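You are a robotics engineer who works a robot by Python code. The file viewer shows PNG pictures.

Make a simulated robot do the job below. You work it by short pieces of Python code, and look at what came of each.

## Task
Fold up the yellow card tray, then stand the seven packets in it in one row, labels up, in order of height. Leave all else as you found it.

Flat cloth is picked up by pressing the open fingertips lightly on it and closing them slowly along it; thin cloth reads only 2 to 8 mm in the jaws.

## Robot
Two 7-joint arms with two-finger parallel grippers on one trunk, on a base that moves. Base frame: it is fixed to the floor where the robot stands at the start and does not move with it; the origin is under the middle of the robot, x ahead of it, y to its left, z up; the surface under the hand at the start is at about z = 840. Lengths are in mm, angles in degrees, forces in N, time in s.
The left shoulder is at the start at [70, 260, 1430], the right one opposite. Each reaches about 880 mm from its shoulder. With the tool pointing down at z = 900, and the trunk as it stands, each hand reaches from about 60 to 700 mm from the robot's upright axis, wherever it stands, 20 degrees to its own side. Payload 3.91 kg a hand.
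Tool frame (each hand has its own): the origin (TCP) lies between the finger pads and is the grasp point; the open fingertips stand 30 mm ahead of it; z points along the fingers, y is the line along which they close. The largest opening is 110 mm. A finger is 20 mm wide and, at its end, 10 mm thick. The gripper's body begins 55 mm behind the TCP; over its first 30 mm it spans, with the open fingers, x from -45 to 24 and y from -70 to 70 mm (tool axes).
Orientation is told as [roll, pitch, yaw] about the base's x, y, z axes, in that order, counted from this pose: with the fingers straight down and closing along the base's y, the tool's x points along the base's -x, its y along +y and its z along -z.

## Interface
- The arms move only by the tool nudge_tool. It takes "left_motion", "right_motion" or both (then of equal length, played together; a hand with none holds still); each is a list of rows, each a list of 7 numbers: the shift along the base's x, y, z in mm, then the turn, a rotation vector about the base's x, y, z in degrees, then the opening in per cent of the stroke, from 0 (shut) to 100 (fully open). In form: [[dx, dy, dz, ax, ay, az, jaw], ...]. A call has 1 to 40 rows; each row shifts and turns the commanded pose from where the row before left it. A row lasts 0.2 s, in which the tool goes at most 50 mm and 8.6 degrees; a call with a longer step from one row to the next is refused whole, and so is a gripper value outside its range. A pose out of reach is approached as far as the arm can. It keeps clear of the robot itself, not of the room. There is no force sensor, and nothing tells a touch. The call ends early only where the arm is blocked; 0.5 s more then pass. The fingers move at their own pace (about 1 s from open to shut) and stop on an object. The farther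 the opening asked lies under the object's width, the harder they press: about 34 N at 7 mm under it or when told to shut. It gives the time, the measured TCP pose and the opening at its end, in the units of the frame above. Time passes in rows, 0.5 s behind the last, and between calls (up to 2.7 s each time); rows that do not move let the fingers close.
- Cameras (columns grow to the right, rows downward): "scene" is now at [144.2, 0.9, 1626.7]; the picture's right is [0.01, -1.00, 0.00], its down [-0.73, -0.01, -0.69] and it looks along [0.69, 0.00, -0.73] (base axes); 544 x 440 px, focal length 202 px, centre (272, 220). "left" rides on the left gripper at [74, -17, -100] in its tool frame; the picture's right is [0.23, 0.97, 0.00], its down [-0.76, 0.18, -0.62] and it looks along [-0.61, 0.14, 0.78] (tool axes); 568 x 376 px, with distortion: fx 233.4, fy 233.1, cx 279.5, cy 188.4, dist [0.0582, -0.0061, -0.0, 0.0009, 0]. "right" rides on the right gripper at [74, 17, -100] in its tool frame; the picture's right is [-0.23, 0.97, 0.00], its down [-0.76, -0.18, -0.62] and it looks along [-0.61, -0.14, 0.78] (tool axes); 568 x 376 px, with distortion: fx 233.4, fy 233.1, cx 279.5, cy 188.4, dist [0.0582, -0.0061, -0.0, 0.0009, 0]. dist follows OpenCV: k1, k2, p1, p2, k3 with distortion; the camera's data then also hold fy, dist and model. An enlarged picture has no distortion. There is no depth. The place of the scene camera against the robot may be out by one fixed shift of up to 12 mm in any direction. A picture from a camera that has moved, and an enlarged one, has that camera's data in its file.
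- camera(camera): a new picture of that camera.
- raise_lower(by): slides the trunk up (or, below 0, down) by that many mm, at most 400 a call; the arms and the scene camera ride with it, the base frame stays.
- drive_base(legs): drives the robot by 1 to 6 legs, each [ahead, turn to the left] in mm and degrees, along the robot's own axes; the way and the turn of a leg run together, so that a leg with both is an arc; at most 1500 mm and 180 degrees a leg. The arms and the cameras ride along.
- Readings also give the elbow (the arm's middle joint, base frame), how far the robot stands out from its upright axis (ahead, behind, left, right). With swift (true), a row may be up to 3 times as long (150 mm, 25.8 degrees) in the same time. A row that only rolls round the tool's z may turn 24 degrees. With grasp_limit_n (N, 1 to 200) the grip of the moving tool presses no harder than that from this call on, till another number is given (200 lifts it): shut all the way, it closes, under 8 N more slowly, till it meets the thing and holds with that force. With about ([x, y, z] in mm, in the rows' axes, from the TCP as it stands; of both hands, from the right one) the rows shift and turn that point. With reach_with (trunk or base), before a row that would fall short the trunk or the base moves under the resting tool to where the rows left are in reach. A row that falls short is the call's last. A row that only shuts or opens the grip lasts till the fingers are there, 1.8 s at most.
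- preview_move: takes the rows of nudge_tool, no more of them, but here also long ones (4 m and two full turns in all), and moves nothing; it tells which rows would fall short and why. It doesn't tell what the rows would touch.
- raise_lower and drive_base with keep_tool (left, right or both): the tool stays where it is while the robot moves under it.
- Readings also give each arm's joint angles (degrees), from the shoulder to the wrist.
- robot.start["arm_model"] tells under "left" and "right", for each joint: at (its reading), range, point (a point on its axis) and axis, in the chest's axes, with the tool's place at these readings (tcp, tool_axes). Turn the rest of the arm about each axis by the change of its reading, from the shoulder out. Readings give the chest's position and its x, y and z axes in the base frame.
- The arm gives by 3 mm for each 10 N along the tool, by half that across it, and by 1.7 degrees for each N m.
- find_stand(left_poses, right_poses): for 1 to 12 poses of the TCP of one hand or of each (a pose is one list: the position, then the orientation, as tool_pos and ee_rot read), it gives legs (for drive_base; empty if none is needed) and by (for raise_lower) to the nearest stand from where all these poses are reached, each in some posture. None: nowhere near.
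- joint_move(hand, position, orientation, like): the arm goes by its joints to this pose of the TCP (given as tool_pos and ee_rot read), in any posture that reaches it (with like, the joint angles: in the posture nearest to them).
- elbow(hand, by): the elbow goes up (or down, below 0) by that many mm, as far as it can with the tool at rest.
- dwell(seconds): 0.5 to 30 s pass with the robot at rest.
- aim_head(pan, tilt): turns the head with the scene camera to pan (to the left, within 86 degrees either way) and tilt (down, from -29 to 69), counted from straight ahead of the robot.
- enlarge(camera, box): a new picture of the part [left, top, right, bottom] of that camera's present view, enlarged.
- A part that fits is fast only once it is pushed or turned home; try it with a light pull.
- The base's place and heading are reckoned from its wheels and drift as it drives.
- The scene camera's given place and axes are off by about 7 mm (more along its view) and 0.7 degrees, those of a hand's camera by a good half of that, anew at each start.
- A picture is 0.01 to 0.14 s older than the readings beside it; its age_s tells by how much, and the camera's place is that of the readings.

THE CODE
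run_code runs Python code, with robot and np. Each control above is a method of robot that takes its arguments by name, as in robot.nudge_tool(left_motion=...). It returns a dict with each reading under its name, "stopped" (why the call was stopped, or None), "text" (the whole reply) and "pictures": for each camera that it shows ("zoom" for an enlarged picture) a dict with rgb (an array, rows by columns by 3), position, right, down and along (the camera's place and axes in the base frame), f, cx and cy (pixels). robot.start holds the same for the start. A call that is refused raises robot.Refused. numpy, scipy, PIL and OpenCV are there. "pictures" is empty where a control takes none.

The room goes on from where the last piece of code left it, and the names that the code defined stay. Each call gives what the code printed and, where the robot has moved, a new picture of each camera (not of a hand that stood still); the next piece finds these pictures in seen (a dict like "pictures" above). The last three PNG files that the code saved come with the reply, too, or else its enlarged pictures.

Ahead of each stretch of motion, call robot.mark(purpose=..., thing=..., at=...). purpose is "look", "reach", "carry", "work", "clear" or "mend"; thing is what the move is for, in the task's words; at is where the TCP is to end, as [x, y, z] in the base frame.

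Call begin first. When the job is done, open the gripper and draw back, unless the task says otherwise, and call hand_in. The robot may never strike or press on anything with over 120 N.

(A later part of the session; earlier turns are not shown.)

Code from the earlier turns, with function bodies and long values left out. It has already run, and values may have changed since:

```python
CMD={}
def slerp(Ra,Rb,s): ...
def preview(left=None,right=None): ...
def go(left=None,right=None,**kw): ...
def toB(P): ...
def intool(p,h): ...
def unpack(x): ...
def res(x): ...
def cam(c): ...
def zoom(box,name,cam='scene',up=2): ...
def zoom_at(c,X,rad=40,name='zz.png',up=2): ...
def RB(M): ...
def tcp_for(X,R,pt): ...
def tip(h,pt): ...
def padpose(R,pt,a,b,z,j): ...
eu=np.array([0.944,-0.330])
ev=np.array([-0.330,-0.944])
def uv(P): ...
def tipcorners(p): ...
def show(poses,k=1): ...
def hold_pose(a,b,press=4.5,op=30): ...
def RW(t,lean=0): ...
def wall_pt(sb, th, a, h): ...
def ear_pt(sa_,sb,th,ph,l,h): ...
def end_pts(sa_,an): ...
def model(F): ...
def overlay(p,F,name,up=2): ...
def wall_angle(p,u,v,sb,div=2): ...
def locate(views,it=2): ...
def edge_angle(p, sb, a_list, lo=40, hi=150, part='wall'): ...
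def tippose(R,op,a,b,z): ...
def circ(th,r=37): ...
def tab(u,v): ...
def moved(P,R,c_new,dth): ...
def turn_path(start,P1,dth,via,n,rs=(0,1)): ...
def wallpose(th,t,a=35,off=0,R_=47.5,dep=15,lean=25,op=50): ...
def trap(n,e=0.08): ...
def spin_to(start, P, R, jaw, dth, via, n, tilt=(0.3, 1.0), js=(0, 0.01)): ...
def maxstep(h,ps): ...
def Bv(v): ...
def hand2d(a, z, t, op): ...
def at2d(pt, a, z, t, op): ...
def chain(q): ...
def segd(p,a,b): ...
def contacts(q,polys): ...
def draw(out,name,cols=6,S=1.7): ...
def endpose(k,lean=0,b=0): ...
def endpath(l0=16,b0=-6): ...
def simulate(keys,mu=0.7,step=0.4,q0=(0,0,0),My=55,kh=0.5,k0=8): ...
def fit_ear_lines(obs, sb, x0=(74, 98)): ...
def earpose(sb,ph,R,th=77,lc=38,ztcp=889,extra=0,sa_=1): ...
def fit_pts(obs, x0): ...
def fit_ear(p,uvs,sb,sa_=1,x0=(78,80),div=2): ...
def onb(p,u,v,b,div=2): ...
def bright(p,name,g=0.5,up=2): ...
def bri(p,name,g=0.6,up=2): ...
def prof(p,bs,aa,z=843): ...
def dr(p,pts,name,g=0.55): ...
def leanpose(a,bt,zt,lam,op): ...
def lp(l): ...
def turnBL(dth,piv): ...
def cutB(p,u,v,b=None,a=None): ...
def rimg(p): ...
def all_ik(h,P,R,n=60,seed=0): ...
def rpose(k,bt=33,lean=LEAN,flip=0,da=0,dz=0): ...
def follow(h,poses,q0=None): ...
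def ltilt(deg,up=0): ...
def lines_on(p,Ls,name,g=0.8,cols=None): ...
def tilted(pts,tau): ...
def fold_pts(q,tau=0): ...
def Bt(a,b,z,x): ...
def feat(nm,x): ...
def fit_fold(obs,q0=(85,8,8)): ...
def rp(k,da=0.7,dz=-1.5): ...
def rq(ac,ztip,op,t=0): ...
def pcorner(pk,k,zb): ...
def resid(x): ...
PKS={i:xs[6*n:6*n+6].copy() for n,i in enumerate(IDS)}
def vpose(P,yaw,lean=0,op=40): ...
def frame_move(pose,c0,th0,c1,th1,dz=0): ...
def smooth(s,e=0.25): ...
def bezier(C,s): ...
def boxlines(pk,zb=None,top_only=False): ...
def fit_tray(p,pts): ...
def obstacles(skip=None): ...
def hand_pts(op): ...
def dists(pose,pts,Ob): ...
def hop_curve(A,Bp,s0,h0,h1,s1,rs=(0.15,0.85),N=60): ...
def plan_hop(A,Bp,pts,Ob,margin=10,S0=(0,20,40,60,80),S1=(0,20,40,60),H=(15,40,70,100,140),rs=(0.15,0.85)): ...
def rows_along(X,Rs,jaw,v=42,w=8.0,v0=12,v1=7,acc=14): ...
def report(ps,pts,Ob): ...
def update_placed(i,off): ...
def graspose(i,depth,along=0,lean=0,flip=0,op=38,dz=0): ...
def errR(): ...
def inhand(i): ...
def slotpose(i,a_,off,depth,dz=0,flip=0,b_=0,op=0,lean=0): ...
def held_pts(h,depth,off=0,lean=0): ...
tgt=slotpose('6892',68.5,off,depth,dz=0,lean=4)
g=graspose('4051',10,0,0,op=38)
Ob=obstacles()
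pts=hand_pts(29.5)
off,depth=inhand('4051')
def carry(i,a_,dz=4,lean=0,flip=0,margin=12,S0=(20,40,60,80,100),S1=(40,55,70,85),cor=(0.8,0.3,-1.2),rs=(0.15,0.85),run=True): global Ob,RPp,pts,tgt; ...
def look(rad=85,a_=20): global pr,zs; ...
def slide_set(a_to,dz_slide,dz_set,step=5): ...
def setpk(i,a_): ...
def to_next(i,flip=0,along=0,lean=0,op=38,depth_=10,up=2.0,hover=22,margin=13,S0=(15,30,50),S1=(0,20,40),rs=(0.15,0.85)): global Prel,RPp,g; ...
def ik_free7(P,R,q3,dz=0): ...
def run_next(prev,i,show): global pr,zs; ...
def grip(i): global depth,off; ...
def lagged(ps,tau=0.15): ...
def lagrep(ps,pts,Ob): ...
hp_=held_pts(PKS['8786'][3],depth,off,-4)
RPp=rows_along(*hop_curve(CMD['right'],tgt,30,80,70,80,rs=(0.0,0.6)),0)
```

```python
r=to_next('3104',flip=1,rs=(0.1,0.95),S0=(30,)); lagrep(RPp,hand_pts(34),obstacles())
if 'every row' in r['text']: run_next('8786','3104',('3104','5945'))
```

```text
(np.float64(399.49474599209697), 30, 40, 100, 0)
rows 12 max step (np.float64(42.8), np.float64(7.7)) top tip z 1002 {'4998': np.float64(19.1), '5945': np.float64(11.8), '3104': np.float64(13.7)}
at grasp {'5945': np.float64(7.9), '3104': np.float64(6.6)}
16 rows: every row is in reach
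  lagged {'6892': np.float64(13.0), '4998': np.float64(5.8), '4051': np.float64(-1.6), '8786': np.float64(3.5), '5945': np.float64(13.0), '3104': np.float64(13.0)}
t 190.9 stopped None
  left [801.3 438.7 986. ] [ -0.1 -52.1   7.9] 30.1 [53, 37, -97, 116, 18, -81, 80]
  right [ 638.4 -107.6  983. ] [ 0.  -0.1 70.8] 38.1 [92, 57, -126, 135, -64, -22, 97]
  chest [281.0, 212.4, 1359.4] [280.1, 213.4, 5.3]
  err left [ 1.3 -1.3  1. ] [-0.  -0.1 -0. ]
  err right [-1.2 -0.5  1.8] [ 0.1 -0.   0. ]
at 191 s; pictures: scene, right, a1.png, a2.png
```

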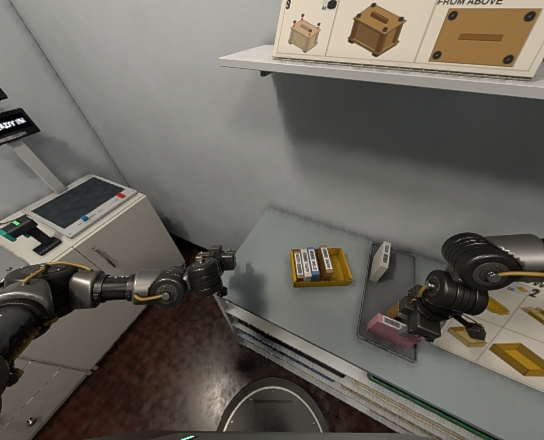

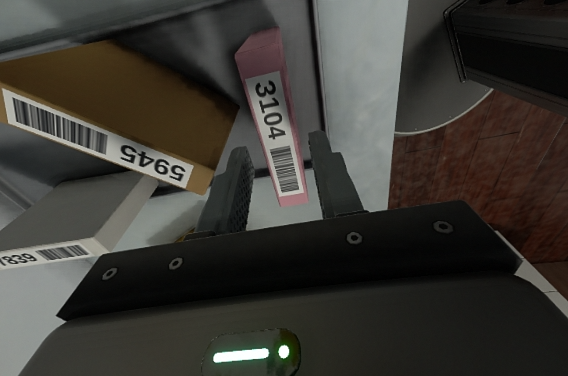

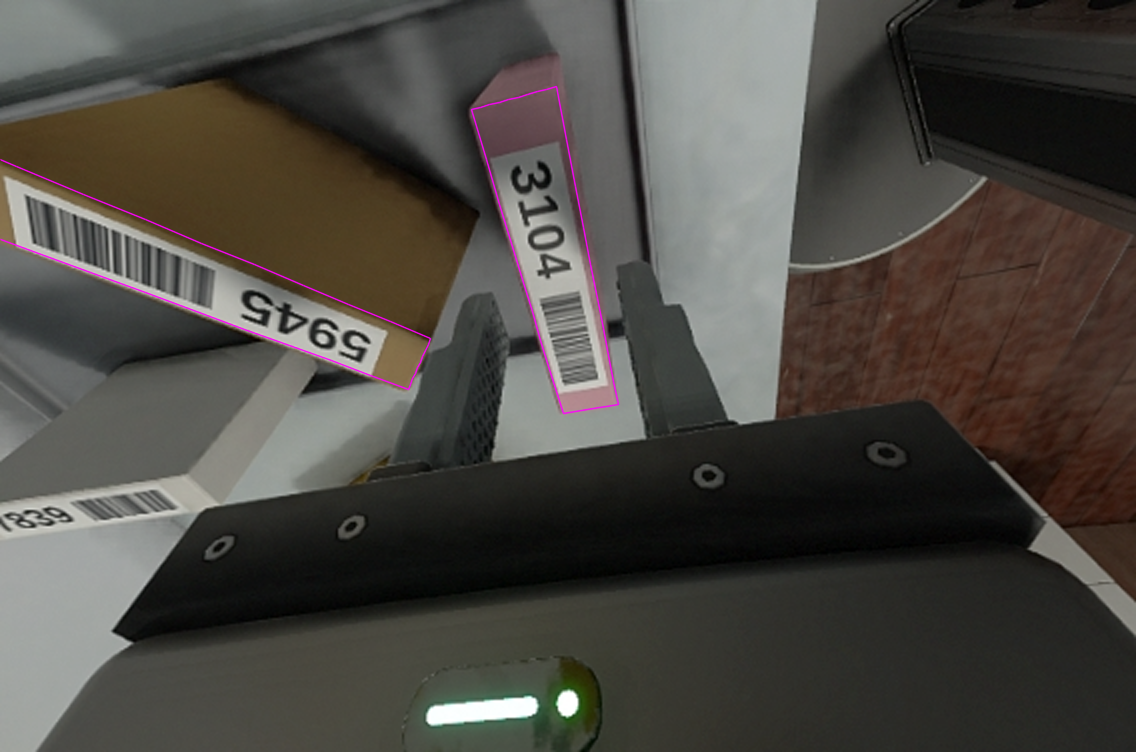

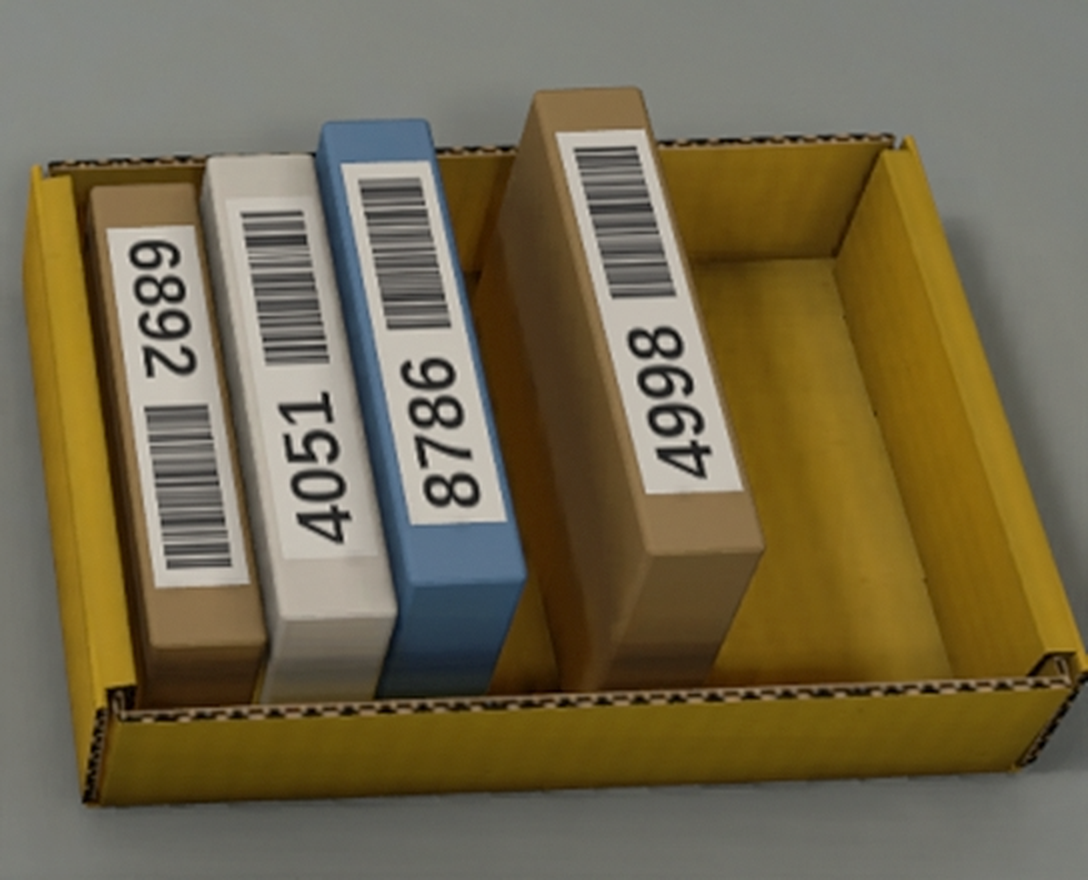

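```python
grip('3104'); DZ=0.6
r=carry('3104',-46.5,margin=15,rs=(0.12,0.85),cor=(0.3,0.8,-1.2)); lagrep(RPp,pts,Ob)
```

```text
t 193.1 stopped None
  left [801.  438.8 986.1] [ -0.1 -52.1   7.9] 30.1 [53, 37, -96, 116, 18, -81, 79]
  right [ 639.1 -107.1  958.2] [ 0.   0.  70.7] 24.5 [87, 57, -124, 131, -62, -24, 94]
  chest [279.4, 215.0, 1356.8] [280.1, 213.4, 5.3]
  err left [ 1.  -1.2  1.1] [-0.  -0.1 -0. ]
  err right [-1.3 -0.3  0.2] [ 0.   0.  -0.1]
off,depth -0.1 11.0
(np.float64(461.71848305790417), 60, 140, 100, 40)
rows 16 max step (np.float64(37.7), np.float64(7.54)) top tip z 1072 {'4998': np.float64(3.2), '5945': np.float64(14.2), 'wN': np.float64(7.9), 'wF': np.float64(7.1), 'rimL': np.float64(20.6)}
16 rows: every row is in reach
  lagged {'4998': np.float64(3.4), '5945': np.float64(12.9), 'wN': np.float64(4.9), 'wF': np.float64(7.1), 'rimL': np.float64(20.5)}
at 193 s; pictures: scene, right
```

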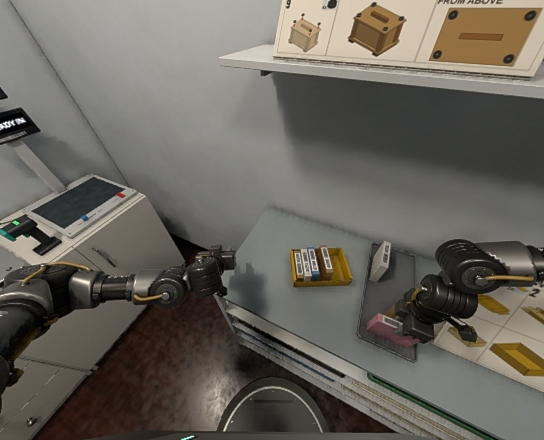

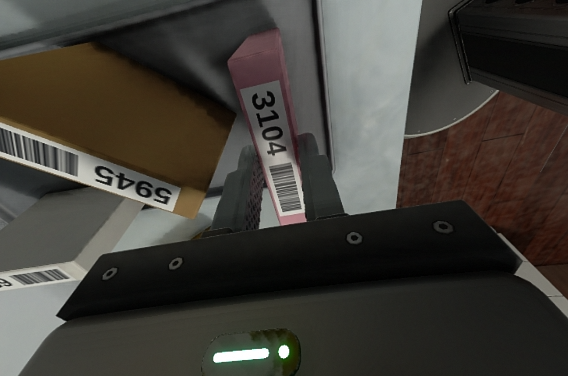

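```python
def hop2(A,Bp,s0,d0,d1,s1,rs=(0.15,0.85),N=60):
    U=np.array([0,0,1.]); X=[A[0]+U*s0*t_ for t_ in np.linspace(0,1,6)[:-1]]; Rs=[A[1]]*5
    Cc=[A[0]+U*s0]+[A[0]+U*s0+np.array(d) for d in d0]+[Bp[0]+U*s1+np.array(d) for d in d1]+[Bp[0]+U*s1]
    for t_ in np.linspace(0,1,N):
        X.append(bezier(Cc,t_)); Rs.append(slerp(A[1],Bp[1],float(np.clip((t_-rs[0])/(rs[1]-rs[0]),0,1))))
    X+=[Bp[0]+U*s1*t_ for t_ in np.linspace(1,0,6)[1:]]; Rs+=[Bp[1]]*5
    return np.array(X),Rs
RPp=rows_along(*hop2(CMD['right'],tgt,15,[[0,0,50],np.r_[-170*ev-10*eu,75]],[[0,0,85]],55,rs=(0.25,0.85)),0)
report(RPp,pts,Ob); lagrep(RPp,pts,Ob); r=preview(right=RPp)
D=[dists(p,pts,Ob) for p in lagged(RPp)]
print([(round(d['wN']),round(d['wR']),round(d['4998']),round(d['5945']),round(d['rimL'])) for d in D[::4]])
```

```text
rows 15 max step (np.float64(39.8), np.float64(7.89)) top tip z 1030 {'4998': np.float64(3.2), '5945': np.float64(14.3), 'wN': np.float64(7.9), 'wF': np.float64(7.1), 'rimL': np.float64(20.6)}
  lagged {'4998': np.float64(1.4), '5945': np.float64(13.5), 'wN': np.float64(5.1), 'wF': np.float64(7.1), 'rimL': np.float64(17.4)}
15 rows: every row is in reach
[(129, 131, 166, 14, 20), (129, 131, 166, 14, 20), (126, 128, 161, 16, 17), (117, 120, 148, 21, 25), (103, 106, 128, 23, 40), (87, 91, 106, 23, 51), (70, 78, 84, 33, 60), (55, 68, 60, 44, 68), (46, 63, 37, 57, 75), (47, 61, 17, 74, 81), (51, 61, 13, 91, 87), (54, 61, 15, 109, 95), (54, 61, 16, 126, 103), (51, 59, 13, 142, 110), (42, 54, 4, 156, 111), (23, 42, 3, 165, 105), (5, 36, 4, 169, 97), (7, 37, 4, 171, 93), (8, 37, 4, 171, 92), (8, 37, 4, 171, 92), (8, 37, 4, 171, 92), (8, 37, 4, 171, 92), (8, 37, 3, 171, 92)]
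at 193 s; pictures: scene
```

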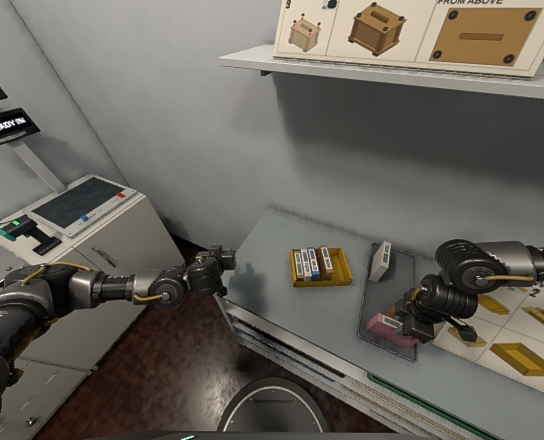

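```python
tgt=slotpose('3104',-51,off,depth,dz=4); tgt[0]=tgt[0]+[0.3,0.8,-1.2]
RPp=rows_along(*hop2(CMD['right'],tgt,15,[[0,0,50],np.r_[-150*ev-10*eu,65]],[[0,0,75]],58,rs=(0.2,0.78)),0)
report(RPp,pts,Ob); lagrep(RPp,pts,Ob); lagrep(RPp,held_pts(PKS['3104'][3],depth,off),Ob); r=preview(right=RPp)
D=[dists(p,held_pts(PKS['3104'][3],depth,off),Ob) for p in lagged(RPp)]
if 'every row' in r['text'] and min(d['4998'] for d in D)>5 and min(d['5945'] for d in D)>8 and min(d['wN'] for d in D)>5:
    robot.mark(purpose='carry',thing='packet 3104',at=[float(x_) for x_ in slotpose('3104',-18,off,depth)[0]])
    r=go(right=RPp); look(90,-10)
```

```text
rows 15 max step (np.float64(34.9), np.float64(7.88)) top tip z 1025 {'4998': np.float64(3.2), '5945': np.float64(14.3), 'wN': np.float64(7.9), 'wF': np.float64(7.1), 'rimL': np.float64(20.6)}
  lagged {'4998': np.float64(3.4), '5945': np.float64(13.5), 'wN': np.float64(4.6), 'wF': np.float64(7.1), 'rimL': np.float64(17.6)}
  lagged {'4998': np.float64(8.1), 'wN': np.float64(4.6), 'wF': np.float64(7.1), 'rimL': np.float64(17.6)}
15 rows: every row is in reach
at 193 s; pictures: scene
```

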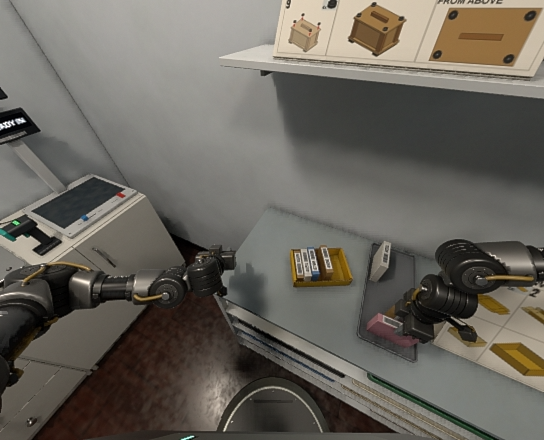

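```python
RPp=rows_along(*hop2(CMD['right'],tgt,15,[[0,0,50],np.r_[-150*ev-10*eu,65]],[[0,0,65]],70,rs=(0.2,0.8)),0)
lagrep(RPp,held_pts(PKS['3104'][3],depth,off),Ob); print(maxstep('right',RPp))
robot.mark(purpose='carry',thing='packet 3104',at=[float(x_) for x_ in slotpose('3104',-18,off,depth)[0]])
r=go(right=RPp); look(90,-10)
```

```text
lagged {'4998': np.float64(8.1), 'wN': np.float64(5.6), 'wF': np.float64(7.1), 'rimL': np.float64(17.6)}
(np.float64(35.5), np.float64(7.9))
t 196.6 stopped None
  left [801.2 438.7 986.1] [ -0.1 -52.1   7.9] 30.1 [53, 37, -97, 116, 18, -81, 79]
  right [855.5  42.2 964. ] [-0.3 -0.1  8.4] 24.3 [88, 24, -117, 84, -63, 1, 148]
  chest [281.2, 214.6, 1359.9] [280.1, 213.4, 5.3]
  err left [ 1.2 -1.3  1.1] [-0.  -0.1 -0. ]
  err right [-1.5 -0.2  2.4] [-0.3 -0.1  0.5]
tip [-50.4  -1.2 934. ]
at 197 s; pictures: scene, right, a1.png, a2.png
```

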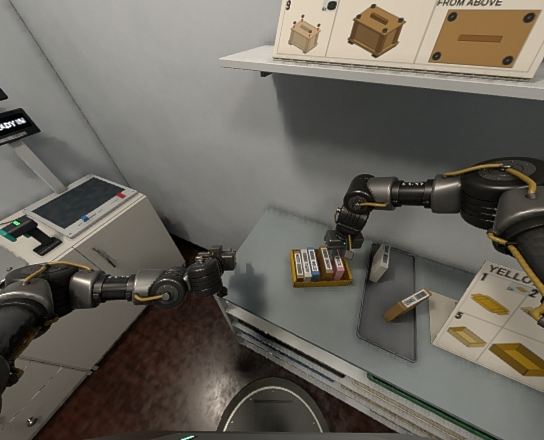

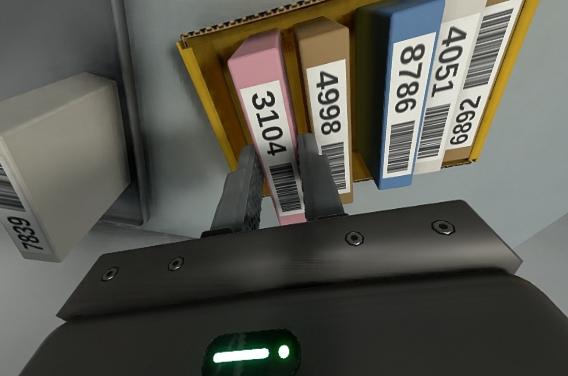

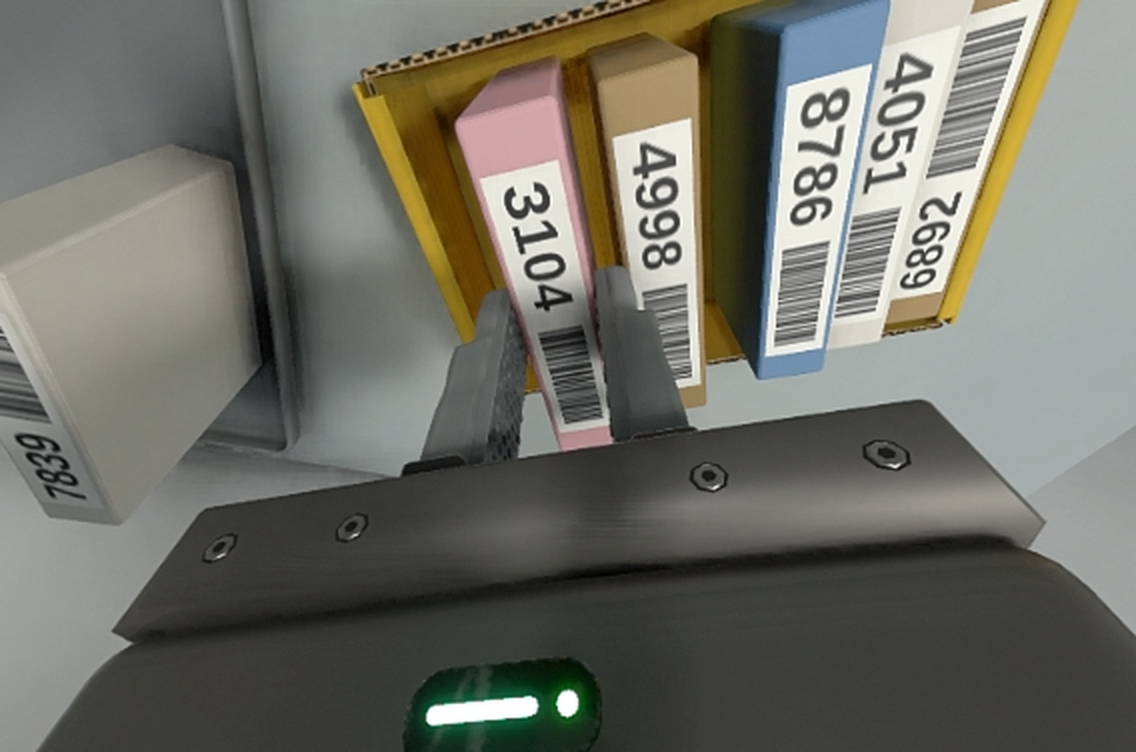

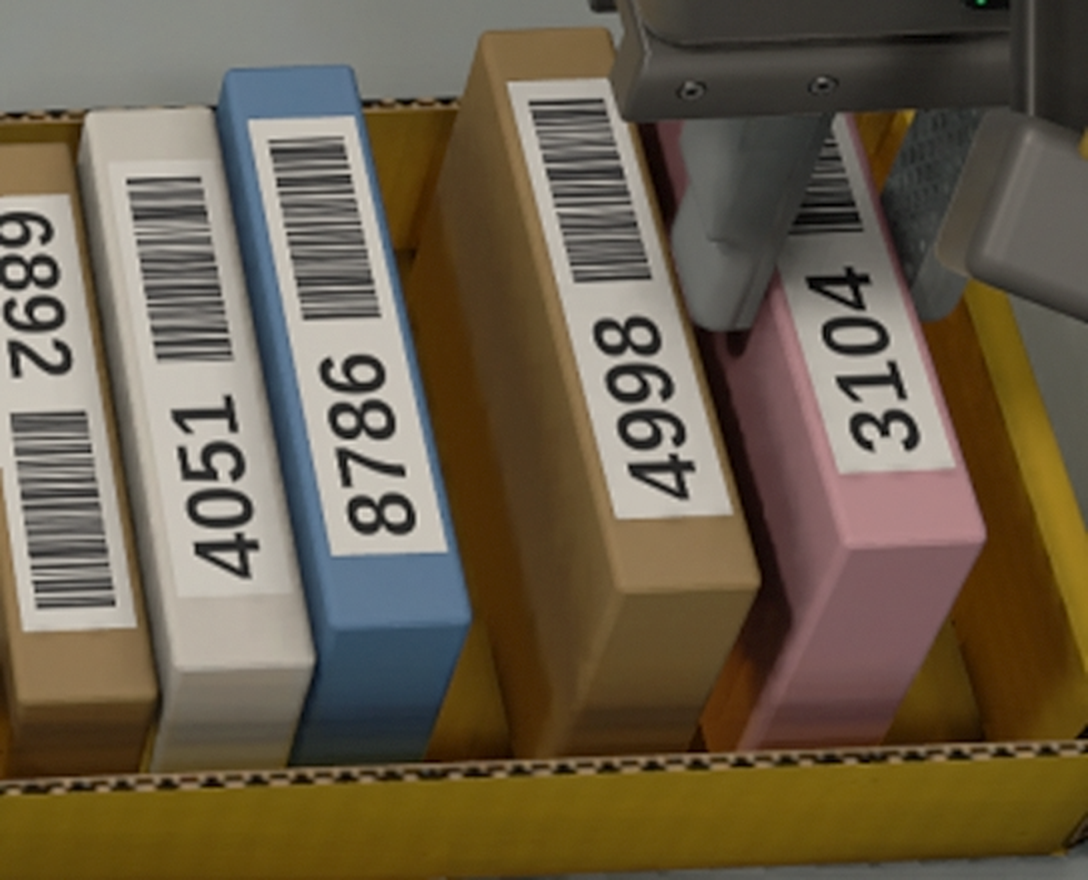

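```python
r=go(right=slide_set(-17.8,2,6.5,step=4.5)); look(90,-10)
```

```text
t 198.9 stopped None
  left [800.6 437.5 986.1] [ -0.1 -52.2   7.9] 30.1 [53, 37, -97, 116, 18, -81, 80]
  right [851.1  73.3 958.7] [-0.4  0.   7.9] 24.3 [87, 20, -116, 83, -64, 0, 151]
  chest [279.4, 214.2, 1361.1] [280.1, 213.4, 5.3]
  err left [ 0.6 -2.5  1.1] [-0.  -0.2 -0. ]
  err right [-1.4 -1.3  3.6] [-0.4 -0.1 -0. ]
tip [-19.   -1.3 928.7]
at 199 s; pictures: scene, right, a1.png, a2.png
```

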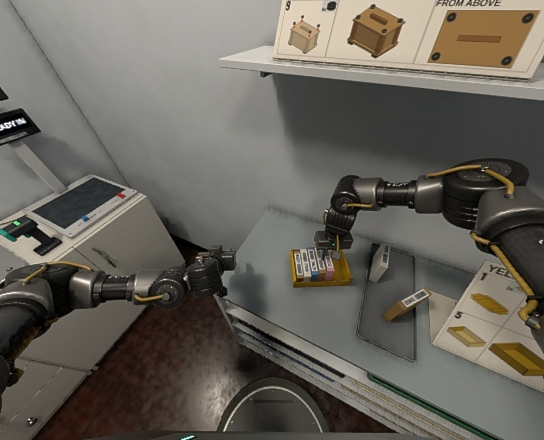

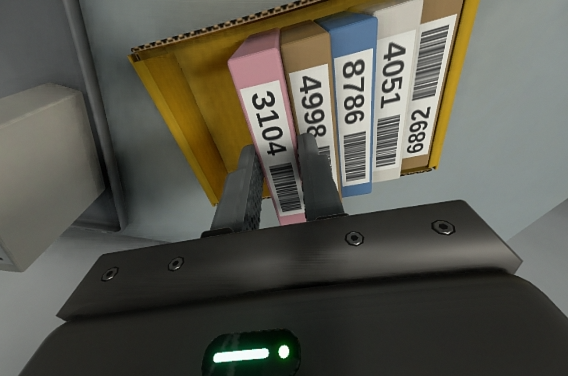

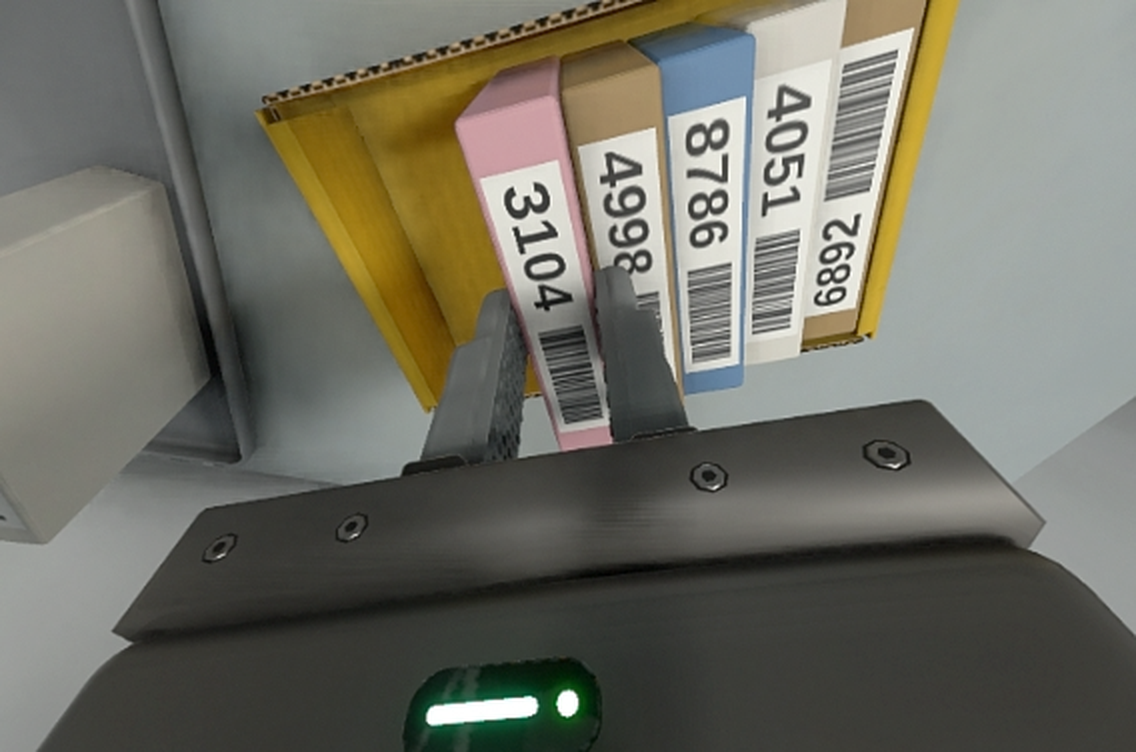

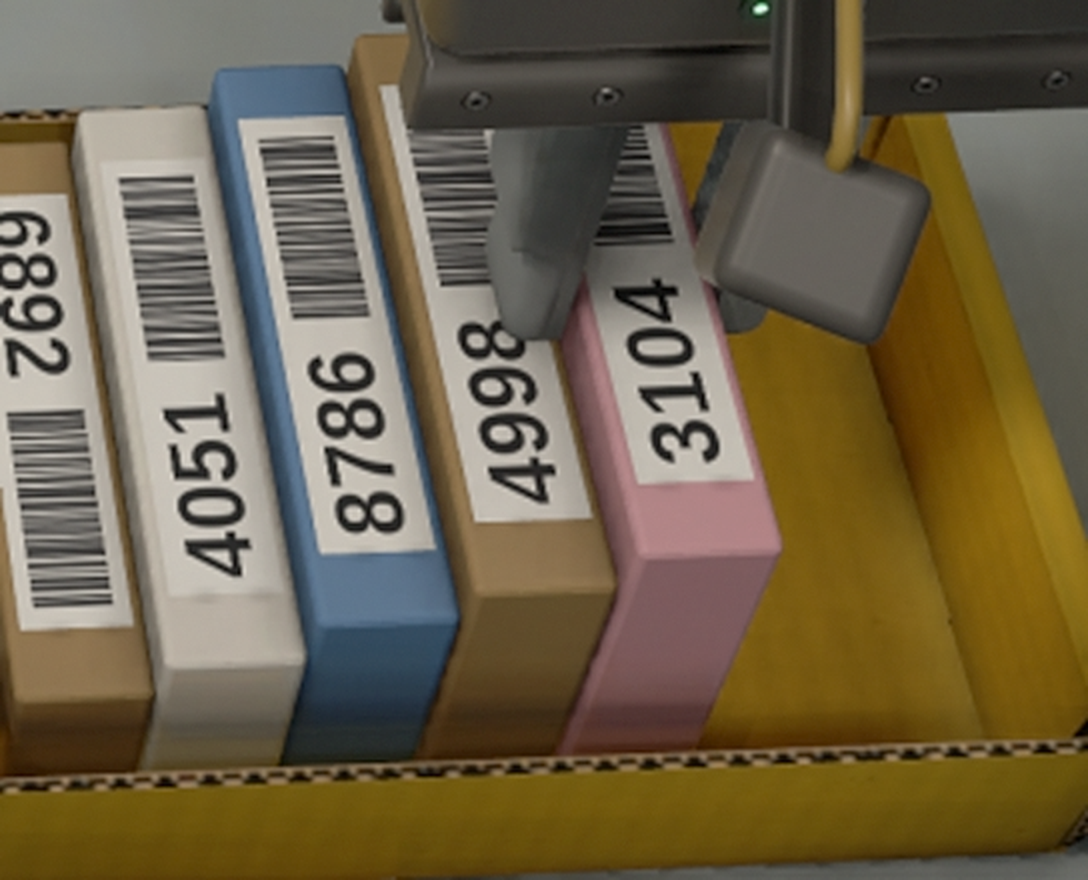

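```python
update_placed('3104',off); setpk('4998',6.2); setpk('8786',31.4)
r=to_next('7839',up=1.2,S0=(15,)); lagrep(RPp,hand_pts(36),obstacles())
if 'every row' in r['text']: run_next('3104','7839',('7839',))
```

```text
3104 now at [-19.   -1.2] yaw -0.0
(np.float64(256.95713486886757), 15, 40, 40, 0)
rows 8 max step (np.float64(39.3), np.float64(6.14)) top tip z 984 {'7839': np.float64(13.7), '3104': np.float64(21.4)}
at grasp {'7839': np.float64(6.6)}
12 rows: every row is in reach
  lagged {'7839': np.float64(13.3), '4998': np.float64(-3.2), '8786': np.float64(11.3), '3104': np.float64(4.3)}
t 201.8 stopped None
  left [801.  437.5 985.1] [ -0.2 -52.1   7.9] 30.1 [53, 37, -97, 116, 19, -81, 79]
  right [ 876.2 -132.6  993. ] [  0.    0.1 -20.1] 38.0 [92, 42, -117, 80, -65, 5, 154]
  chest [279.9, 214.0, 1360.4] [280.1, 213.4, 5.3]
  err left [ 1.  -2.5  0.1] [-0.1 -0.1 -0.1]
  err right [-0.9 -2.1  1.5] [0.  0.1 0.4]
at 202 s; pictures: scene, right, a1.png, a2.png
```

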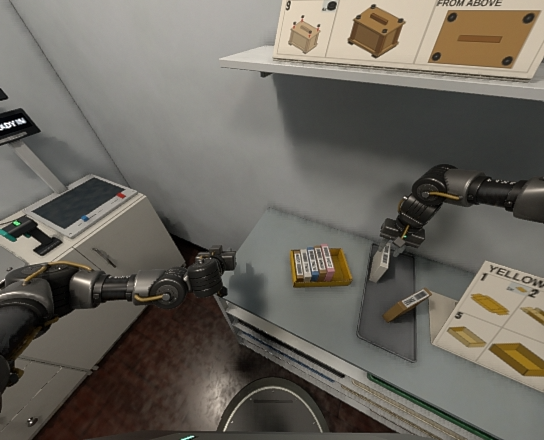

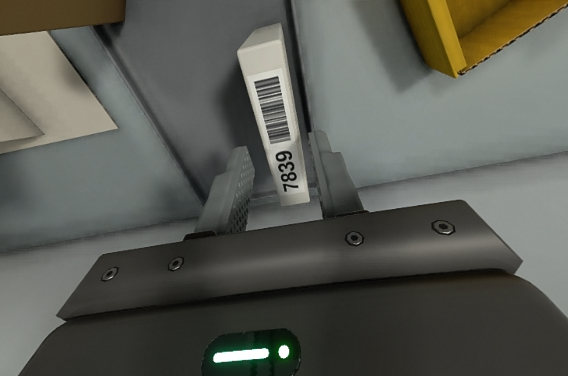

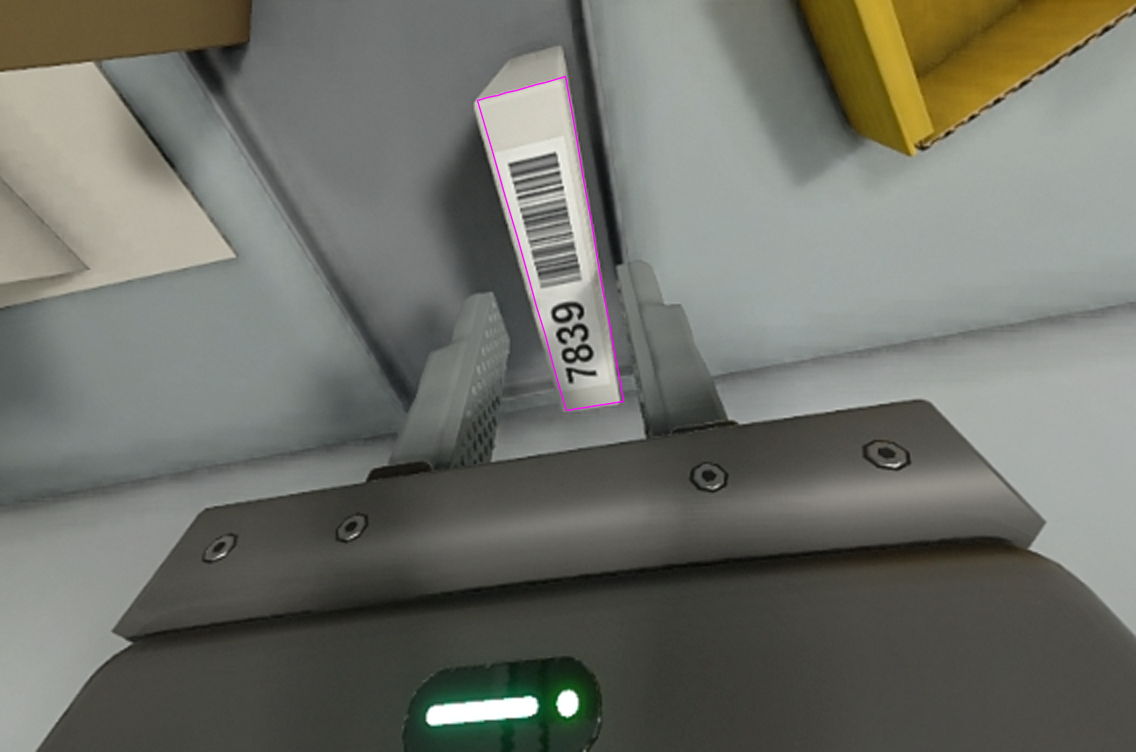

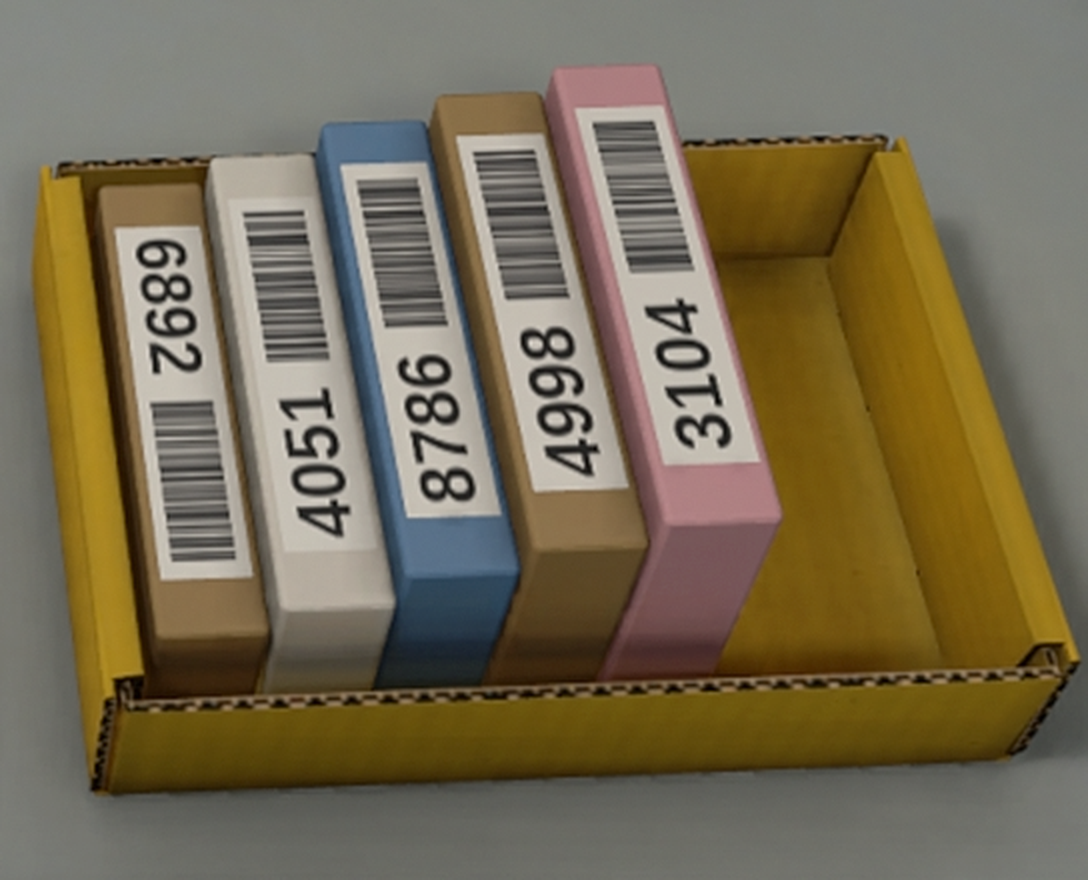

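```python
g[0]=g[0]+[0,0,0.5]
grip('7839')
r=carry('7839',-52,margin=15,S1=(60,75),rs=(0.1,0.75),cor=(0.8,0.6,-1.4)); hp_=held_pts(PKS['7839'][3],depth,off); lagrep(RPp,hp_,Ob)
```

```text
t 204.5 stopped None
  left [801.1 437.5 985. ] [ -0.2 -52.1   7.9] 30.1 [53, 37, -97, 116, 19, -81, 79]
  right [ 876.4 -131.1  969.5] [  0.    0.1 -20.1] 24.2 [89, 42, -117, 78, -63, 4, 154]
  chest [280.2, 214.0, 1360.4] [280.1, 213.4, 5.3]
  err left [ 1.1 -2.5  0. ] [-0.1 -0.1 -0.1]
  err right [-1.4 -2.   0.7] [0.  0.1 0.4]
off,depth -0.5 10.0
(np.float64(293.0219397172609), 20, 40, 40, 60)
rows 10 max step (np.float64(40.0), np.float64(7.27)) top tip z 1017 {'3104': np.float64(3.5), 'wN': np.float64(8.4), 'wF': np.float64(6.6), 'rimL': np.float64(7.8)}
10 rows: every row is in reach
  lagged {'3104': np.float64(7.7), 'wN': np.float64(8.2), 'wF': np.float64(6.6), 'wR': np.float64(22.0), 'rimL': np.float64(6.9)}
at 205 s; pictures: scene, right
```

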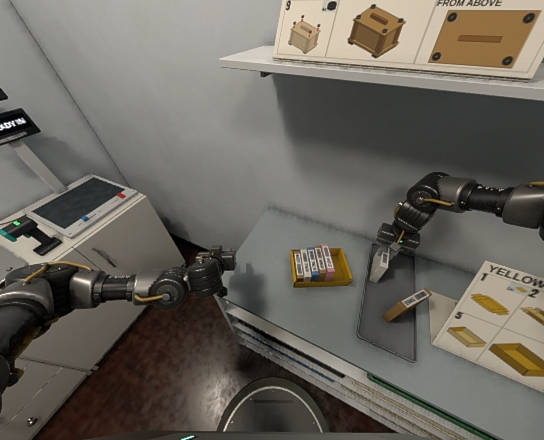

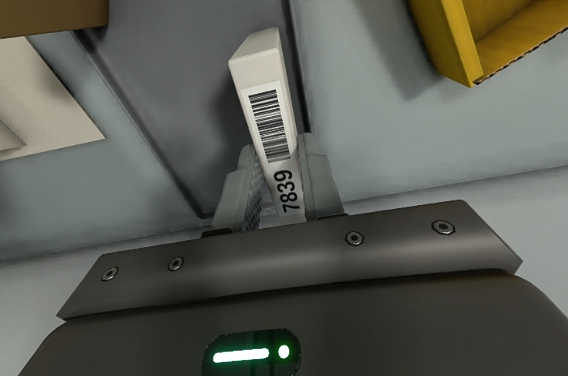

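```python
RPp=rows_along(*hop_curve(CMD['right'],tgt,30,35,35,60,rs=(0.1,0.8)),0); lagrep(RPp,hp_,Ob); print(maxstep('right',RPp))
robot.mark(purpose='carry',thing='packet 7839',at=[float(x_) for x_ in slotpose('7839',-44,off,depth)[0]])
r=go(right=RPp); look(90,-25)
```

```text
lagged {'3104': np.float64(7.7), 'wN': np.float64(8.2), 'wF': np.float64(6.6), 'wR': np.float64(21.1), 'rimL': np.float64(7.1)}
(np.float64(40.4), np.float64(7.36))
t 206.9 stopped None
  left [801.3 437.9 984.9] [ -0.2 -52.1   7.9] 30.1 [53, 37, -97, 116, 20, -81, 78]
  right [856.4  40.4 973.7] [0.  0.4 8.1] 24.2 [90, 24, -116, 85, -64, 2, 148]
  chest [281.8, 214.8, 1359.1] [280.1, 213.4, 5.3]
  err left [ 1.3 -2.1 -0.1] [-0.1 -0.1 -0.1]
  err right [-0.9 -0.7  1. ] [-0.1  0.4  0.2]
tip [-52.1  -0.8 943.7]
at 207 s; pictures: scene, right, a1.png, a2.png
```

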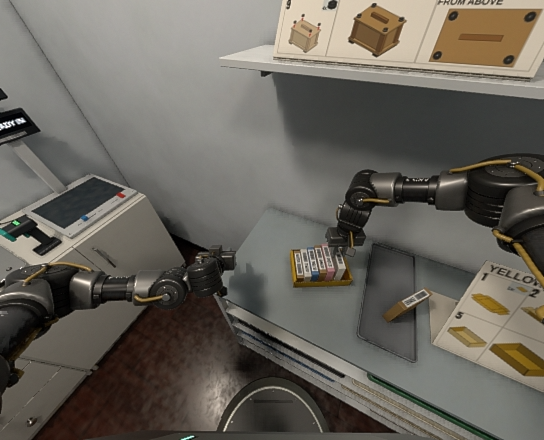

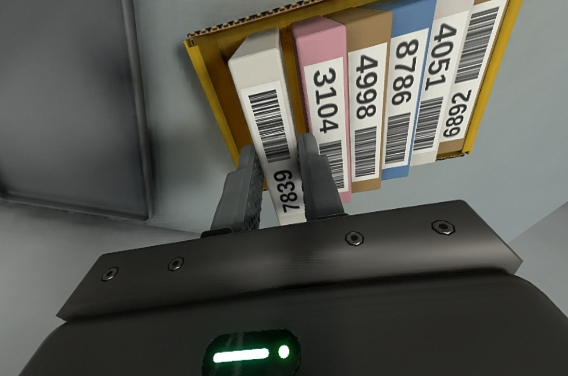

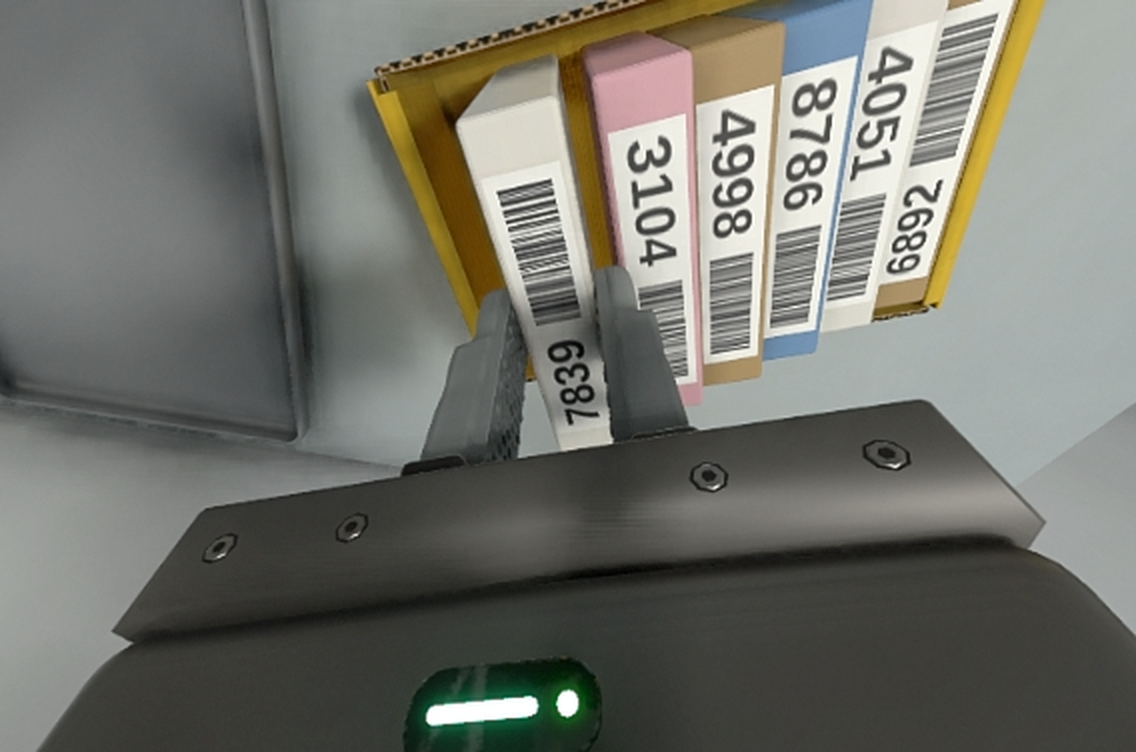

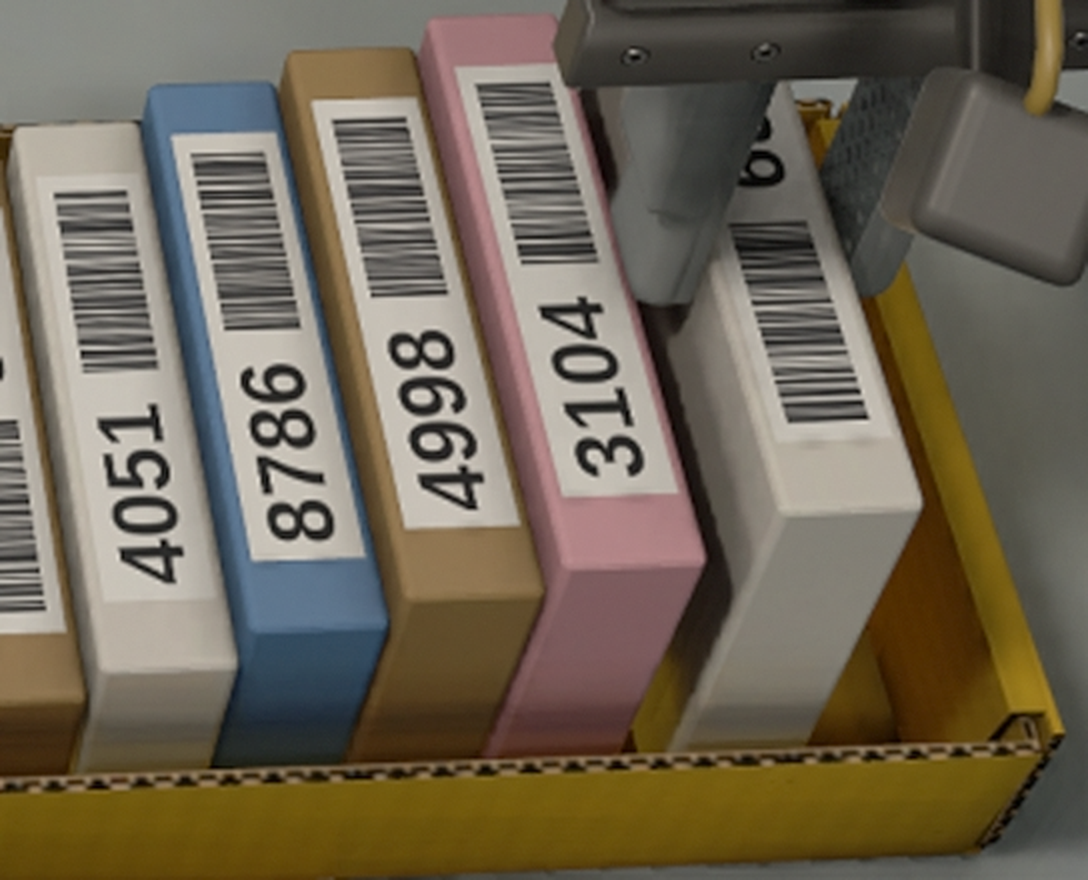

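```python
r=go(right=slide_set(-43.6,0.5,5.3)); print('tip',toB(tip('right',[0,0,30])).round(1))
update_placed('7839',off)
r=to_next('5945',flip=1,along=-10,up=1.2,S0=(15,),rs=(0.05,0.95)); lagrep(RPp[3:],hand_pts(38),obstacles())
print([ (round(d['sign']),round(d['sign2'])) for d in [dists(p,hand_pts(38),obstacles()) for p in RPp[8:]+[g]]])
```

```text
t 208.2 stopped None
  left [800.9 437.5 985.2] [ -0.2 -52.1   7.9] 30.1 [53, 37, -97, 116, 20, -81, 78]
  right [855.9  49.6 970.2] [0.1 0.2 8.2] 24.2 [89, 23, -116, 85, -64, 1, 149]
  chest [279.7, 214.1, 1358.6] [280.1, 213.4, 5.3]
  err left [ 0.9 -2.5  0.2] [-0.1 -0.1 -0.1]
  err right [-0.2  0.   2.8] [0.1 0.2 0.3]
tip [-42.9   0.  940.2]
7839 now at [-42.9   0.6] yaw 0.3
(np.float64(301.41996097240803), 15, 40, 40, 0)
rows 17 max step (np.float64(28.2), np.float64(7.64)) top tip z 996 {'7839': np.float64(16.0), '5945': np.float64(13.7), 'sign': np.float64(11.7)}
at grasp {'5945': np.float64(6.6), 'sign': np.float64(11.7)}
21 rows: every row is in reach
  lagged {'7839': np.float64(5.2), '4998': np.float64(13.0), '5945': np.float64(13.7), '3104': np.float64(-0.5), 'sign': np.float64(11.7)}
[(182, 244), (155, 229), (129, 215), (105, 201), (84, 177), (65, 154), (51, 133), (34, 116), (22, 102), (15, 93), (13, 88), (12, 83), (12, 77)]
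at 208 s; pictures: scene, right
```

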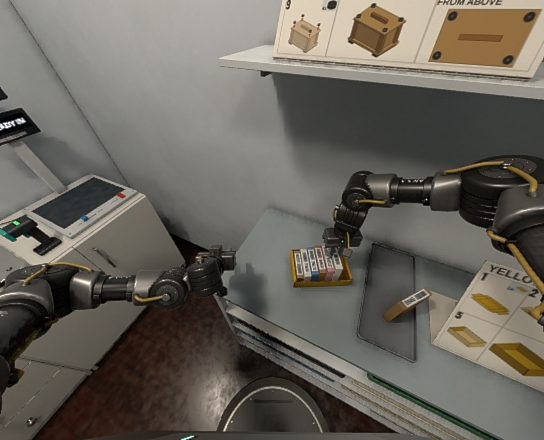

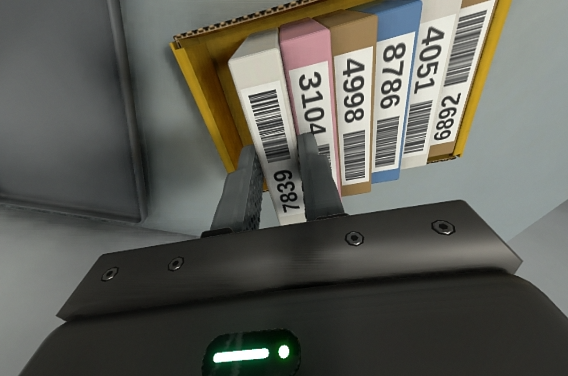

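```python
run_next('7839','5945',('5945',))
```

```text
t 213.1 stopped None
  left [801.  437.6 985.1] [ -0.2 -52.1   7.9] 30.1 [53, 37, -97, 116, 20, -81, 78]
  right [ 710.9 -159.7 1004.6] [ -0.1   0.1 119.6] 38.2 [99, 62, -124, 120, -65, -10, 31]
  chest [281.5, 214.0, 1359.3] [280.1, 213.4, 5.3]
  err left [ 1.  -2.4  0.1] [-0.1 -0.1 -0.1]
  err right [-0.7 -1.   1.7] [-0.  -0.1 -0. ]
at 213 s; pictures: scene, right, a1.png, a2.png
```

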